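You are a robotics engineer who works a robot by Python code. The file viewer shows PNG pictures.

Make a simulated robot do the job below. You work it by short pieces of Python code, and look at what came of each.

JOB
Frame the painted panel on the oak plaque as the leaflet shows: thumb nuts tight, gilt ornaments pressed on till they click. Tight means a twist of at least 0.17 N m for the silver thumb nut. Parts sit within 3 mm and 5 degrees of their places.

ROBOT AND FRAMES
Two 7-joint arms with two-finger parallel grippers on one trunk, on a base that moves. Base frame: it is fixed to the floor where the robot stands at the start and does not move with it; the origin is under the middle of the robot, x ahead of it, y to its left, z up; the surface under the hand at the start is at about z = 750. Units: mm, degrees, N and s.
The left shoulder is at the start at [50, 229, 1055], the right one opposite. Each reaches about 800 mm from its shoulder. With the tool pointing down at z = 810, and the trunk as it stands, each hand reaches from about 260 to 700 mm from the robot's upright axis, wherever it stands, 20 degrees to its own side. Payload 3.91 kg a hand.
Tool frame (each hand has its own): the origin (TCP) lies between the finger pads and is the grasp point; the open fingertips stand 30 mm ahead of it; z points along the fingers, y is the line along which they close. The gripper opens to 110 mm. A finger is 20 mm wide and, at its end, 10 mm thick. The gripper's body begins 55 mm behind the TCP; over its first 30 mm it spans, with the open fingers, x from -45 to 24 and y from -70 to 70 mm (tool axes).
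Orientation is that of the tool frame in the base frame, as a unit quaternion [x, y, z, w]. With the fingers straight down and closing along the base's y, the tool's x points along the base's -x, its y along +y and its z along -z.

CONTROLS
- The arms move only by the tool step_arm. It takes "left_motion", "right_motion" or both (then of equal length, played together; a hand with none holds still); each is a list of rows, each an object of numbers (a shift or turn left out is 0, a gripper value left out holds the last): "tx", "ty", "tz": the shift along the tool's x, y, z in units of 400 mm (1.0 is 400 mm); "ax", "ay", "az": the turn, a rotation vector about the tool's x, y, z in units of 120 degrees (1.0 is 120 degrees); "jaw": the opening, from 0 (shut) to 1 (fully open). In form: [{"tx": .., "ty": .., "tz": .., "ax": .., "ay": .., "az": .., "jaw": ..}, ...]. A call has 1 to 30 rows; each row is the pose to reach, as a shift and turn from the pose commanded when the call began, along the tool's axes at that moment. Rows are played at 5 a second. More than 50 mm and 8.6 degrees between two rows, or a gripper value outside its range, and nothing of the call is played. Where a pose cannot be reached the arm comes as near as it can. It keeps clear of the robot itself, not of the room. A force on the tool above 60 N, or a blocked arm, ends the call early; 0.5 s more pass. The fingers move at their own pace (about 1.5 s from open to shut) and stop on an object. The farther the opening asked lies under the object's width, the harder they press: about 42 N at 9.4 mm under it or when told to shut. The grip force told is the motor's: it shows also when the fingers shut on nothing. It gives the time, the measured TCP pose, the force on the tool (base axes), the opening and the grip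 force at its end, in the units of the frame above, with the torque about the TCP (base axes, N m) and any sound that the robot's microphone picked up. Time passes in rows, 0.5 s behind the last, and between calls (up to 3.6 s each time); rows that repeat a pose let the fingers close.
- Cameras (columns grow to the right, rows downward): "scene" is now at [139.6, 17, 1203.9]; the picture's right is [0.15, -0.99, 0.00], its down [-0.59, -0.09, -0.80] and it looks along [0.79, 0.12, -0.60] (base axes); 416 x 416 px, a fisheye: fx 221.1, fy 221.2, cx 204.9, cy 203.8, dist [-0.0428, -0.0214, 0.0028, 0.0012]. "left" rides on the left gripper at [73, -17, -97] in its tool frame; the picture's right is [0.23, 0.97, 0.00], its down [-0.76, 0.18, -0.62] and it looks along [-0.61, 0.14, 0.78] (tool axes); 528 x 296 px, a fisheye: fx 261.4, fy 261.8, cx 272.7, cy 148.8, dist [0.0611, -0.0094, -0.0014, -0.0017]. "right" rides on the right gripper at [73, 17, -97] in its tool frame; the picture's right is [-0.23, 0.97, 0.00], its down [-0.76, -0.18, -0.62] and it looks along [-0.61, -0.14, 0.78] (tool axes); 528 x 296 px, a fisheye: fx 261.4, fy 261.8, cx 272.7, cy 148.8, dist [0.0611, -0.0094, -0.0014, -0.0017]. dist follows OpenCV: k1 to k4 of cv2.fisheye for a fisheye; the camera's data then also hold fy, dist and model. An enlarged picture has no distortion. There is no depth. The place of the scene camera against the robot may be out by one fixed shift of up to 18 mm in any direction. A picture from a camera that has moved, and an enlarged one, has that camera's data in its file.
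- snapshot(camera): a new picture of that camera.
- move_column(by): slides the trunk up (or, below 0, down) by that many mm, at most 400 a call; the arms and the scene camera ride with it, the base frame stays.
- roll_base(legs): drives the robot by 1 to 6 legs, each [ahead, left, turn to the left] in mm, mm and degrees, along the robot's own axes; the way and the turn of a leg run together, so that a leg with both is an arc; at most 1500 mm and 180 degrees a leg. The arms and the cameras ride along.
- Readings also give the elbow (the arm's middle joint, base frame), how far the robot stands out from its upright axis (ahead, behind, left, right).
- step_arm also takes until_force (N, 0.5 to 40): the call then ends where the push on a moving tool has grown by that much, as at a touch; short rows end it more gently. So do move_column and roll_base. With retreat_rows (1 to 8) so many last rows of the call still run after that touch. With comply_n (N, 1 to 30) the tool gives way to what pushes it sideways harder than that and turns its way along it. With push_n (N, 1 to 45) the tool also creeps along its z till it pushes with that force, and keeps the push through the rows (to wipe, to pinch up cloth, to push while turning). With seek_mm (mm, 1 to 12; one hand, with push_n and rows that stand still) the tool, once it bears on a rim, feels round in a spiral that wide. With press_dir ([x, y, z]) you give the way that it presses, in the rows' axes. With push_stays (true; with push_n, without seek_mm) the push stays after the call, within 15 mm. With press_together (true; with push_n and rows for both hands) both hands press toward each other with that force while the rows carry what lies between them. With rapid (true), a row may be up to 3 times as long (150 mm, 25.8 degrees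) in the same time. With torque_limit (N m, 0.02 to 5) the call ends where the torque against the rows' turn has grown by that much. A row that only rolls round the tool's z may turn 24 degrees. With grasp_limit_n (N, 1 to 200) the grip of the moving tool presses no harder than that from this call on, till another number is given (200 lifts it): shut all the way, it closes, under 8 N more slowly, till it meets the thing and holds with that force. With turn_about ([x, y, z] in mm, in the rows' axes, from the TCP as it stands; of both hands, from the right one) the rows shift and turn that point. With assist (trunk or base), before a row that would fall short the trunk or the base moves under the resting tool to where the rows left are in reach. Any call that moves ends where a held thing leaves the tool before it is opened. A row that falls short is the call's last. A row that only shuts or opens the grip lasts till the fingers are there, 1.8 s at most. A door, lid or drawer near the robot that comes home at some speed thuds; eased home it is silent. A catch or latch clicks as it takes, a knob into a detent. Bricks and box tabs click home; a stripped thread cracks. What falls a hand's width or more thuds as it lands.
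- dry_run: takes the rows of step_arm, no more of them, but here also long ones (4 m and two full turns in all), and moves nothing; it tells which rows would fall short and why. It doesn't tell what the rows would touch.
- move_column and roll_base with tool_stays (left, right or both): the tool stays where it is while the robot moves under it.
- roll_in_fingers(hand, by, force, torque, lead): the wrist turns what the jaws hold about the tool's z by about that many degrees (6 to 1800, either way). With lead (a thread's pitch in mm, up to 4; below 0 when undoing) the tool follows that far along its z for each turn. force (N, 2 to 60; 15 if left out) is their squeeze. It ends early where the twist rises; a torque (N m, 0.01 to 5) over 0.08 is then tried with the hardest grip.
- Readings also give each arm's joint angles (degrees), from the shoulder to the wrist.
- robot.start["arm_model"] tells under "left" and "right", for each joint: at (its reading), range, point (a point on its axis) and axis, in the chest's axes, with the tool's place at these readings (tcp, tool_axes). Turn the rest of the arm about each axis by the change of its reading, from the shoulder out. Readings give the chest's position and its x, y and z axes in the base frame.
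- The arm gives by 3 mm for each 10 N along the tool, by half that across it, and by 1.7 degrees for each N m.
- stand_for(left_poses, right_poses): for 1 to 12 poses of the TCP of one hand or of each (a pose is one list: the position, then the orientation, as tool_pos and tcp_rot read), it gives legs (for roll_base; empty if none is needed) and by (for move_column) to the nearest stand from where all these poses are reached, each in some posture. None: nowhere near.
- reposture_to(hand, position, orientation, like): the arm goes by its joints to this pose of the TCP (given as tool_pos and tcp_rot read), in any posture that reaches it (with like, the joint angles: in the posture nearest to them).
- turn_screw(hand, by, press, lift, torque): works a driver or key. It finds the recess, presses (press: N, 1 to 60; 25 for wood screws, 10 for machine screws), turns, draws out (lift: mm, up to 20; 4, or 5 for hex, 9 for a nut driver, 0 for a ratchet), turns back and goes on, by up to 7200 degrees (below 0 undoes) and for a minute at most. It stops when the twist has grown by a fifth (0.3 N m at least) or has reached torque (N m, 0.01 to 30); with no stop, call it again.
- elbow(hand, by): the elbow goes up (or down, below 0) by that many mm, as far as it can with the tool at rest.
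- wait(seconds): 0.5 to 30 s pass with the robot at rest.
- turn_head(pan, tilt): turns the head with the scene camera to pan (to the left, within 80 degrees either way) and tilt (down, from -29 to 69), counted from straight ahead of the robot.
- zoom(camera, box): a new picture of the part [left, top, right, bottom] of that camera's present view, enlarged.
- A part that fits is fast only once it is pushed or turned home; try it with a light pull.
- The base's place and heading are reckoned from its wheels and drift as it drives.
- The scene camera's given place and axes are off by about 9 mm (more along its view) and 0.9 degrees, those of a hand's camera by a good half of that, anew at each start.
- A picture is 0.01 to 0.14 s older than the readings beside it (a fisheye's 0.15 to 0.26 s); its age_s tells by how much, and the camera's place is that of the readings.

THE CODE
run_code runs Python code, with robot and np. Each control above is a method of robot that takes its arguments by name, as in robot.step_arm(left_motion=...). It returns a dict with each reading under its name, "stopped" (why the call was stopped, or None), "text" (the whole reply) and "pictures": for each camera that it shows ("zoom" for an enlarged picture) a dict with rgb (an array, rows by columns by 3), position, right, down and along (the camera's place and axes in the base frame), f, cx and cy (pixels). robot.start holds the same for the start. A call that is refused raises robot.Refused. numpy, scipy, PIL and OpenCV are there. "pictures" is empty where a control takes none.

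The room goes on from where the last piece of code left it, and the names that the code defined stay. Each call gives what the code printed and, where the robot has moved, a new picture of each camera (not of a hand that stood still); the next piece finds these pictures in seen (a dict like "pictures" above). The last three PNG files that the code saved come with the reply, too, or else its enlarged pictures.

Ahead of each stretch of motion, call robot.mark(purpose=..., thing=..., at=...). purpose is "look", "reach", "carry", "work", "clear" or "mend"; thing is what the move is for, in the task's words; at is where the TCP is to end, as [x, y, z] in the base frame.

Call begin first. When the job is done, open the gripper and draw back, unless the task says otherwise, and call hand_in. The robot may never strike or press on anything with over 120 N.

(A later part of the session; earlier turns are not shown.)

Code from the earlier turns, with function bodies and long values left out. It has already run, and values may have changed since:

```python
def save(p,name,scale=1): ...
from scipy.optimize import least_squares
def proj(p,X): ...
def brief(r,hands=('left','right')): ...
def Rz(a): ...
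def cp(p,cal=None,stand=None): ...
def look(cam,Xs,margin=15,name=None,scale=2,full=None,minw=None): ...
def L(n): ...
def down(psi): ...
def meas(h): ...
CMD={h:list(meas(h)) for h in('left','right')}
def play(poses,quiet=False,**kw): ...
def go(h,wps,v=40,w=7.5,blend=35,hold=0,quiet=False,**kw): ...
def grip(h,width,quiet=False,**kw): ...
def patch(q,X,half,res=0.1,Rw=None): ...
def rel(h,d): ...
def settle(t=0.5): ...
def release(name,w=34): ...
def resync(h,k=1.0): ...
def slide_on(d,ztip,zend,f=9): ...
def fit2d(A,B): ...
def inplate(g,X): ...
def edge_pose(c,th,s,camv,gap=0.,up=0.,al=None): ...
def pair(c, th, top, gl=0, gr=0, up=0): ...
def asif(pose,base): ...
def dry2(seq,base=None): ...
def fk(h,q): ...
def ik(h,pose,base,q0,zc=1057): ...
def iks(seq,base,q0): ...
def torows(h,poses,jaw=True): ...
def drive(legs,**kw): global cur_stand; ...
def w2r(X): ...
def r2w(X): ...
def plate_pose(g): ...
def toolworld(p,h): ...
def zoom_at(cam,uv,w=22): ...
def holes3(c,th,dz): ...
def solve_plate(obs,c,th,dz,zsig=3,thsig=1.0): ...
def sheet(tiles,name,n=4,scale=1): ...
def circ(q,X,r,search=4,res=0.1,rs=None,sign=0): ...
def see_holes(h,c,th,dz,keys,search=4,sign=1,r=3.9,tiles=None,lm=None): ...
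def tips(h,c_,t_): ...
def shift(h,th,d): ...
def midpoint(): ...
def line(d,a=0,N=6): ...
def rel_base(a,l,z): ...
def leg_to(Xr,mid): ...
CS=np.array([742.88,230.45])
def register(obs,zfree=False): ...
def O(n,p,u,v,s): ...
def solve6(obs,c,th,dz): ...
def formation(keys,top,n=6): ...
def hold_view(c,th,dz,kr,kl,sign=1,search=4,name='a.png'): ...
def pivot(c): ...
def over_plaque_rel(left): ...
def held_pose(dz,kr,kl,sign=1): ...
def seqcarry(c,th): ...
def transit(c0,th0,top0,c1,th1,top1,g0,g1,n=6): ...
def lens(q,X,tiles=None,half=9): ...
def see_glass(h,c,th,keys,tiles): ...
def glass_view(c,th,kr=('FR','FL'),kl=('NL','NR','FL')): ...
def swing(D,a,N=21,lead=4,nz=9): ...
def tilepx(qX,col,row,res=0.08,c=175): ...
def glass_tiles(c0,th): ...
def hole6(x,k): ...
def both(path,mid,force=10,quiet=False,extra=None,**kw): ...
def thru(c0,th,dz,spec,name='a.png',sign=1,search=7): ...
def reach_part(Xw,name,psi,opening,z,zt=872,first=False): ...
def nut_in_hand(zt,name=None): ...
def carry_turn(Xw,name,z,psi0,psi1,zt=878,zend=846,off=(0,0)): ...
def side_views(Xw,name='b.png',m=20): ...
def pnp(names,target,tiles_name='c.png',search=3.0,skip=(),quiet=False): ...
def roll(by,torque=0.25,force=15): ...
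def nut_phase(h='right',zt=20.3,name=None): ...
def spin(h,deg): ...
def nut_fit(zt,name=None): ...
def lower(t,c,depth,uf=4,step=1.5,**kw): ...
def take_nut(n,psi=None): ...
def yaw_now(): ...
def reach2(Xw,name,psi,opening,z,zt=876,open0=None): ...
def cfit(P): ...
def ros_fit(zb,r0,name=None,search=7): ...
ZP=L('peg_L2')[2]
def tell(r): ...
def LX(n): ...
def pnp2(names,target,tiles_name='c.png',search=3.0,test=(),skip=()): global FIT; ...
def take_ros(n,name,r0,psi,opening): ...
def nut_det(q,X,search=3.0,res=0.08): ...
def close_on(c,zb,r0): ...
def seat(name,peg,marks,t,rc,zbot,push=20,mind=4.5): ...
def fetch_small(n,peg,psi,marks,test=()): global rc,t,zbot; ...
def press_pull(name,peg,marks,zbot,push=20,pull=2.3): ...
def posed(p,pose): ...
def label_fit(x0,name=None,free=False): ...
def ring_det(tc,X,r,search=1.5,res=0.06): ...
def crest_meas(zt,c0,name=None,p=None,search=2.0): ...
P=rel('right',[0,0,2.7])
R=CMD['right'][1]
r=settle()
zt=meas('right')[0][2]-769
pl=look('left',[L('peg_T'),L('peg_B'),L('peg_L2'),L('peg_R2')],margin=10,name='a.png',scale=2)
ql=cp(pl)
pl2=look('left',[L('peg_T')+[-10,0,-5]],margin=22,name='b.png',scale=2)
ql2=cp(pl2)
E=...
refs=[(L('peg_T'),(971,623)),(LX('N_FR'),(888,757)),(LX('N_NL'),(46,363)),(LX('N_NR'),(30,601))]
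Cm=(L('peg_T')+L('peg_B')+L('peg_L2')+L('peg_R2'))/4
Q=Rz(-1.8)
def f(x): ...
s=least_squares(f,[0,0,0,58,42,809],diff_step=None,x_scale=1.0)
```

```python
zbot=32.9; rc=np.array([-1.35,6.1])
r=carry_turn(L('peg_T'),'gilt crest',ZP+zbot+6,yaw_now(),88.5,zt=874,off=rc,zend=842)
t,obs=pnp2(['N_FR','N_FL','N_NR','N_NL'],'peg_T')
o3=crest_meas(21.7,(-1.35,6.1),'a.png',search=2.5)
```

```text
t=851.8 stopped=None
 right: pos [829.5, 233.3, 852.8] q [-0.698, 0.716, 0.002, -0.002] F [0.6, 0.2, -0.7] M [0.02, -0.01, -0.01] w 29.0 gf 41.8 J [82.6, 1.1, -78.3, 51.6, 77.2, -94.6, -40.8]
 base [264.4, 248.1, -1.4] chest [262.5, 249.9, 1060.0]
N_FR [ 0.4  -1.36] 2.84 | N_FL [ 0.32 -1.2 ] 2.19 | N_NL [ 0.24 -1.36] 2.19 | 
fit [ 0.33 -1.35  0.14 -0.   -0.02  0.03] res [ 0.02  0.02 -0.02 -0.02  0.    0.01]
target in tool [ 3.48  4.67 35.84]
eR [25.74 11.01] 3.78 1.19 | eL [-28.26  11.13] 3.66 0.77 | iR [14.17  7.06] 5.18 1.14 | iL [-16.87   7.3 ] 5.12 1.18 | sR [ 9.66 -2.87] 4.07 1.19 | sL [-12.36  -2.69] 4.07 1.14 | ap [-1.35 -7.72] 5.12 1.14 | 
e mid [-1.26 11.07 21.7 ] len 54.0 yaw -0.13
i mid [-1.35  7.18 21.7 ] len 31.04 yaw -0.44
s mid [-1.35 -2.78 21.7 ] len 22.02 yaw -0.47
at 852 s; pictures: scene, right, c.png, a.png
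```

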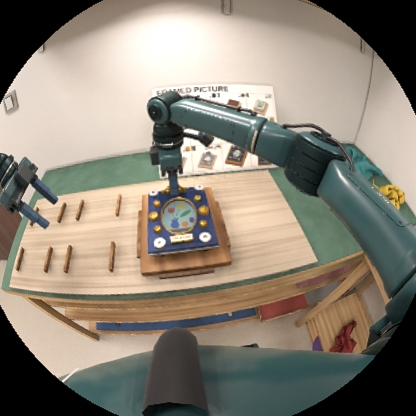

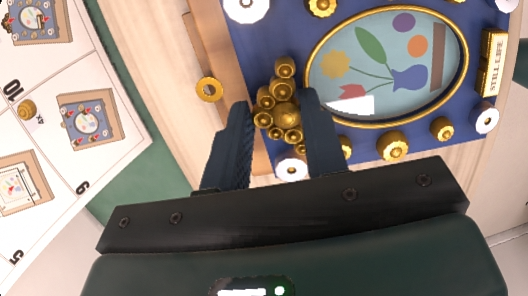

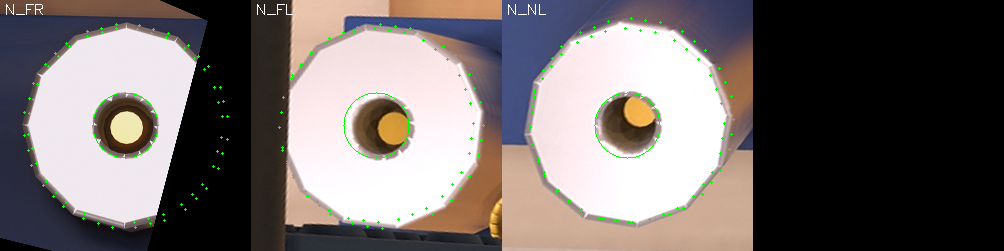

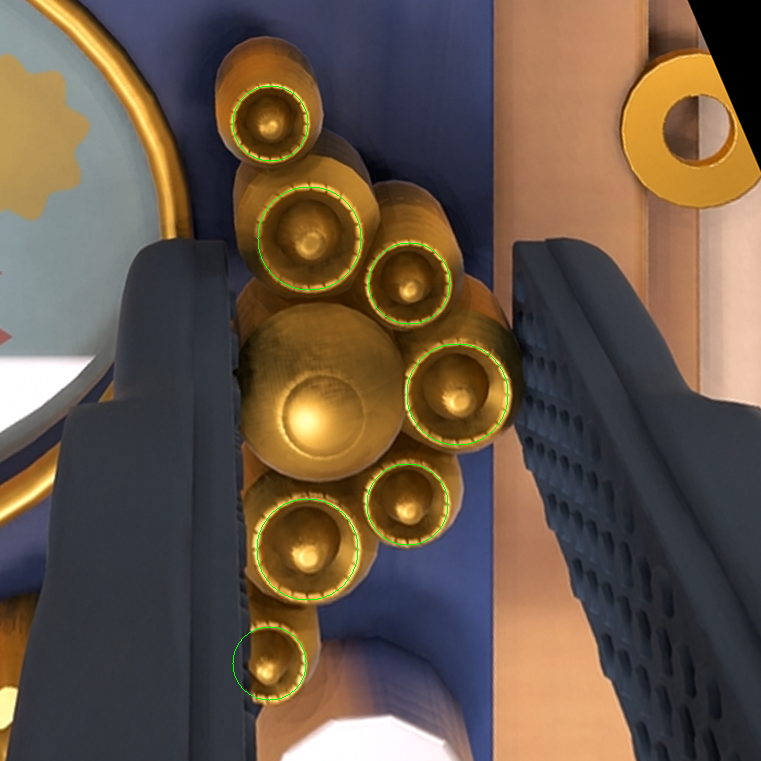

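```python
ok,t=seat('gilt crest','peg_T',['N_FR','N_FL','N_NL'],t,rc,zbot); print(ok)
o3=crest_meas(21.7,(-1.35,6.1),'a.png',search=2.5)
```

```text
t=854.7 stopped=None
 right: pos [830.1, 227.9, 841.6] q [-0.697, 0.717, 0.002, -0.002] F [0.6, -0.1, 0.0] M [-0.04, 0.03, 0.01] w 29.0 gf 41.7 J [81.5, 1.8, -78.6, 51.8, 76.6, -93.7, -41.3]
 base [264.4, 248.1, -1.4] chest [262.5, 249.9, 1060.0]
N_FR [-0.32 -1.52] 2.91 | N_FL [-0.8  -2.96] 0.69 | N_NL [-0.24 -1.04] 2.06 | 
fit [-0.19 -1.5   0.06  0.01  0.02 -0.11] res [-0.01  0.06  0.01 -0.03]
target in tool [-1.75  6.01 24.72]
stop: None | depth on the peg 8.18 [-0.21, -0.04, 0.03]
time_s: 856.3
right_tool_pos: [831.4, 227.0, 840.2]
right_force: [-0.9, -0.9, 19.6]
right_mean force: [-1.7, -0.95, 15.23]
right_moment: [-0.11, -0.02, -0.04]
right_gripper_width: 29.0
right_finger_force: 41.4
right joints allow a turn about the tool's z of: [220.0, -130.0]
heard: snap
eased 4.3
up 2.0 1.42
up 1.13 -1.81
[]
t=858.8 stopped=None
 right: pos [831.3, 227.0, 840.2] q [-0.697, 0.717, -0.001, 0.001] F [6.1, 2.7, -1.4] M [0.04, -0.19, -0.03] w 29.0 gf 41.6 J [81.2, 2.2, -78.3, 52.8, 76.0, -93.5, -40.7]
 base [264.5, 248.1, -1.4] chest [262.4, 252.0, 1060.1]
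 right joints allow a turn about the tool's z of: [220.0, -130.0]
N_FR [ 0.88 -2.72] 2.86 | N_FL [2.88 1.84] 0.52 | N_NL [ 1.6  -2.96] 2.04 | 
fit [ 1.   -2.63 -0.49 -0.   -0.   -0.05] res [ 0.01  0.04  0.01 -0.02]
target in tool [-1.51  6.2  23.82]
pull -1.81 depth on the peg 9.08
True
eR [25.62 10.95] 3.78 1.19 | eL [-28.2   11.19] 3.72 0.78 | iR [14.11  7.06] 5.18 1.14 | iL [-16.87   7.24] 5.12 1.18 | sR [ 9.6  -2.87] 4.07 1.19 | sL [-12.3   -2.75] 4.07 1.17 | ap [-1.35 -7.72] 5.06 1.16 | 
e mid [-1.29 11.07 21.7 ] len 53.82 yaw -0.26
i mid [-1.38  7.15 21.7 ] len 30.98 yaw -0.33
s mid [-1.35 -2.81 21.7 ] len 21.9 yaw -0.31
at 859 s; pictures: scene, right, c.png, a.png
```

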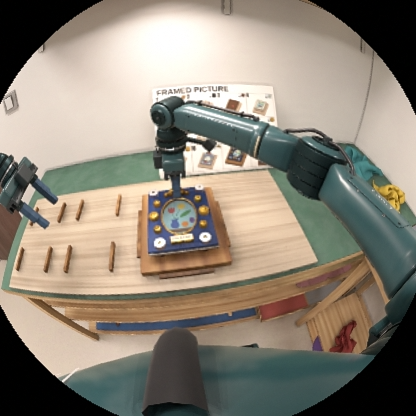

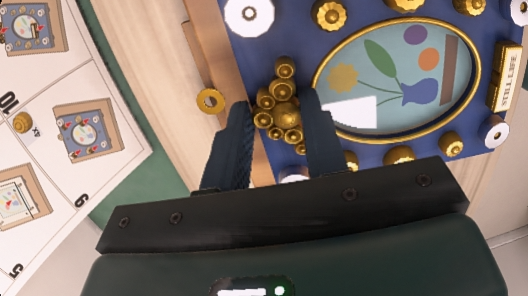

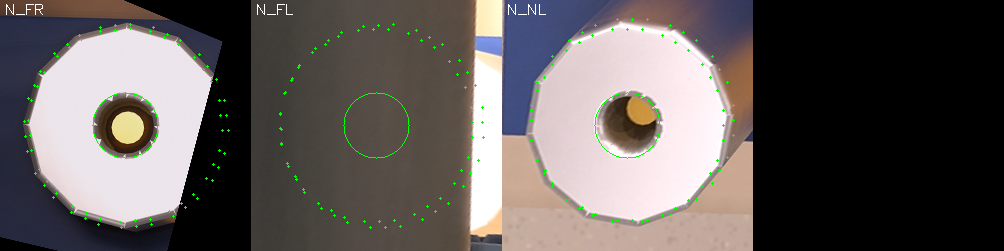

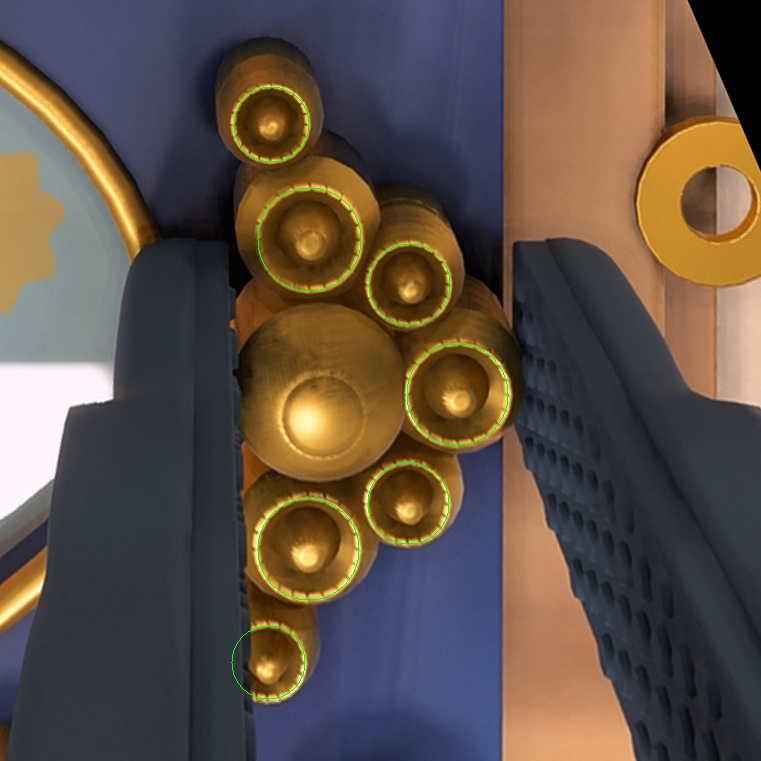

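```python
robot.mark(purpose='clear',thing='gilt crest',at=[740.0,20.0,930.0])
r=grip('right',38,quiet=True); resync('right'); heard=[l for l in r['text'].split('\n') if l.startswith('heard')]
p=CMD['right'][0]
r=go('right',[([p[0],p[1],900],None,42),([790,140,925],down(70),55),([740,20,930],down(50),60)],quiet=True,blend=25,v=36)
heard+=[l for l in r['text'].split('\n') if l.startswith('heard')]; print(heard,r['stopped'])
r=settle(); brief(r,['right'])
ps=look('scene',[LX('N_FL'),LX('N_FR'),LX('N_NL'),LX('N_NR')],margin=35,name='a.png',scale=2)
im,d=patch(cp(ps),np.array([CS[0],CS[1],817.]),110,0.22); save(im,'b.png',1)
pl=look('left',[LX('N_FL'),LX('N_FR'),LX('N_NL'),LX('N_NR')],margin=20,name='c.png',scale=2)
```

```text
[] None
t=862.9 stopped=None
 right: pos [739.8, 20.2, 929.9] q [-0.425, 0.905, 0.0, -0.003] F [-0.1, -0.8, 0.3] M [0.03, 0.01, -0.03] w 59.8 gf 0.1 J [86.0, 44.1, -73.6, 95.8, 88.5, -104.0, -0.7]
 base [264.4, 248.1, -1.4] chest [261.3, 249.8, 1061.5]
at 863 s; pictures: scene, right, a.png, b.png, c.png
```

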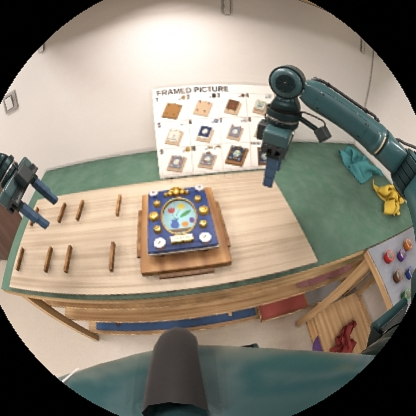

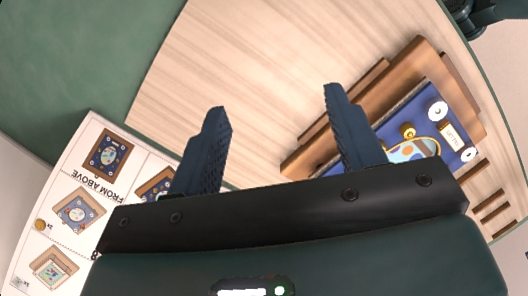

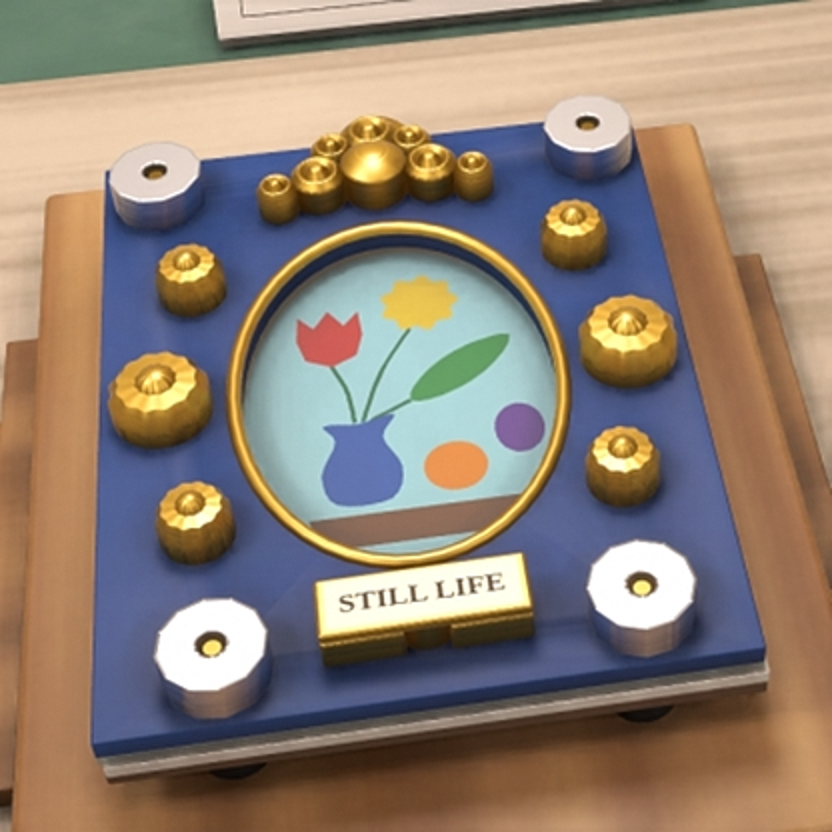

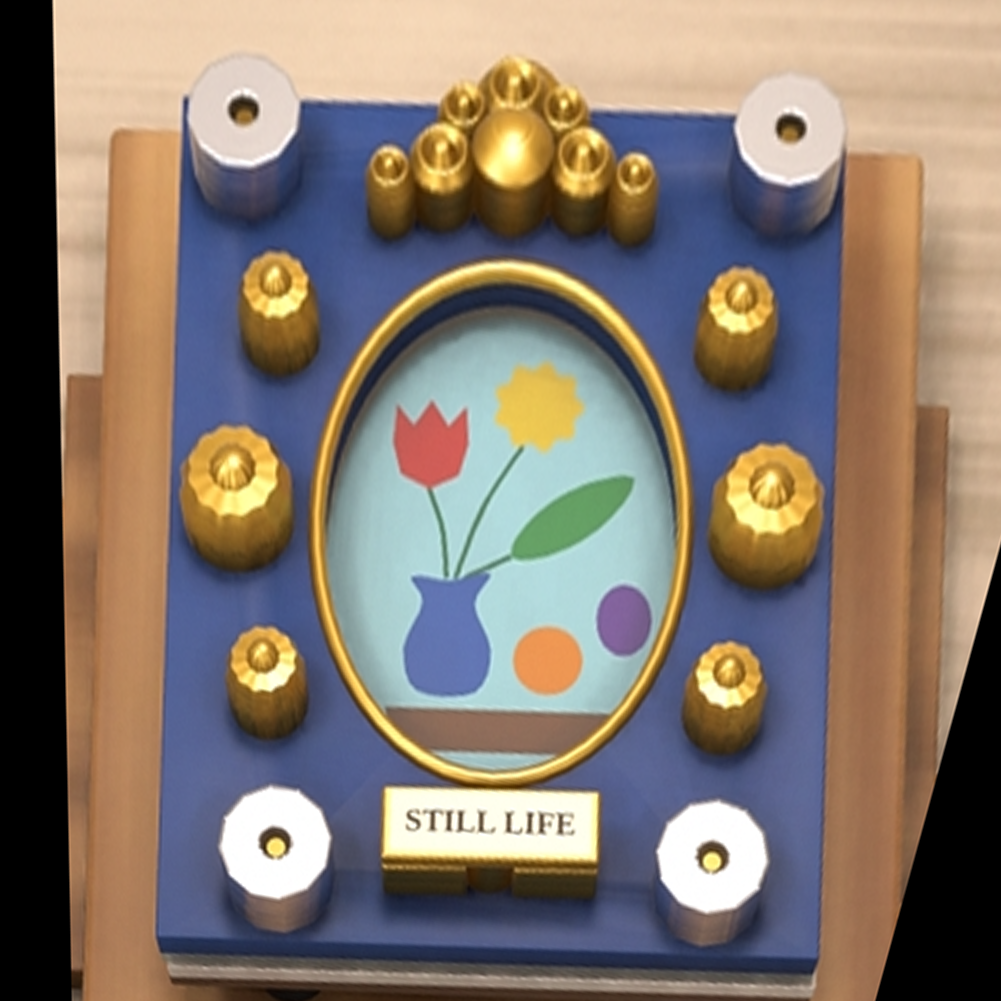

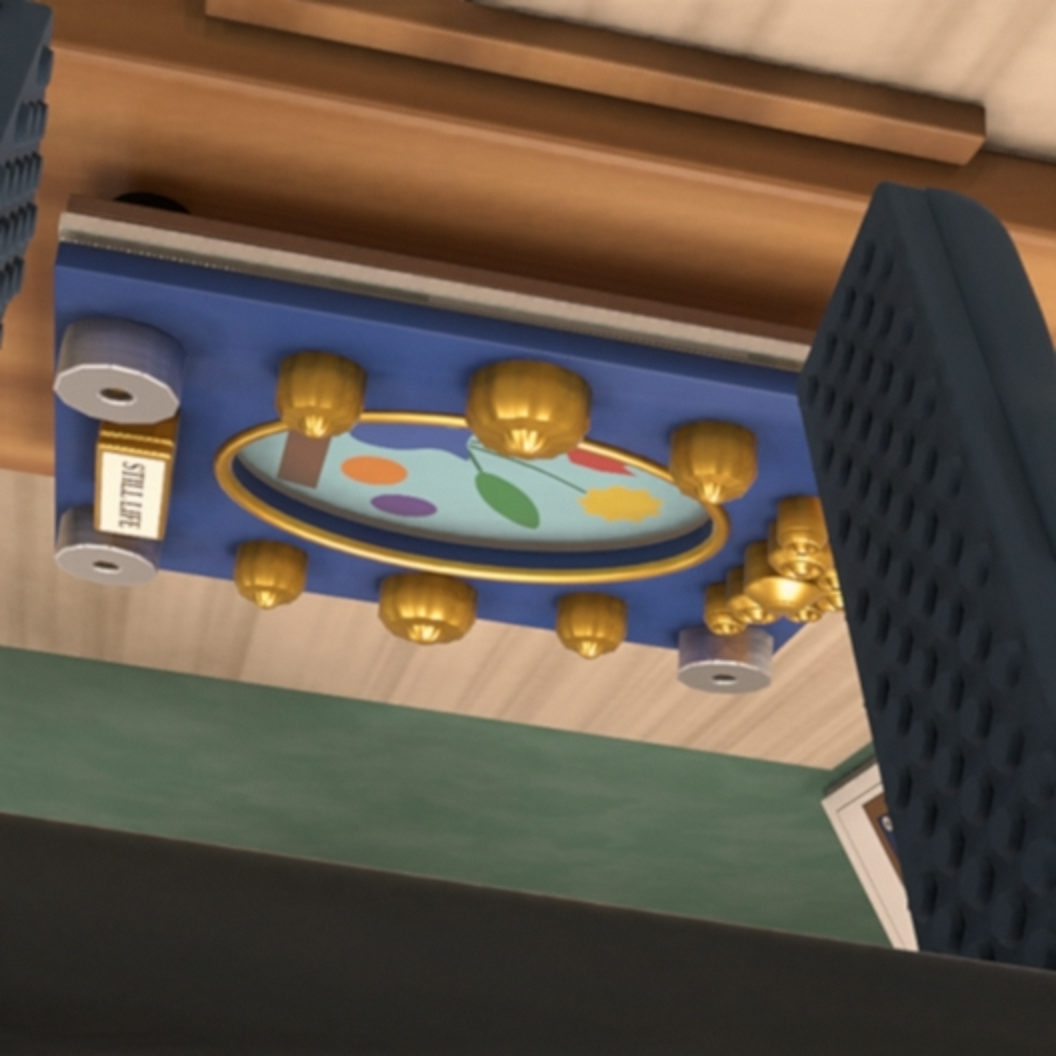

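Request:
hand_in()

```text
Handed in.
```

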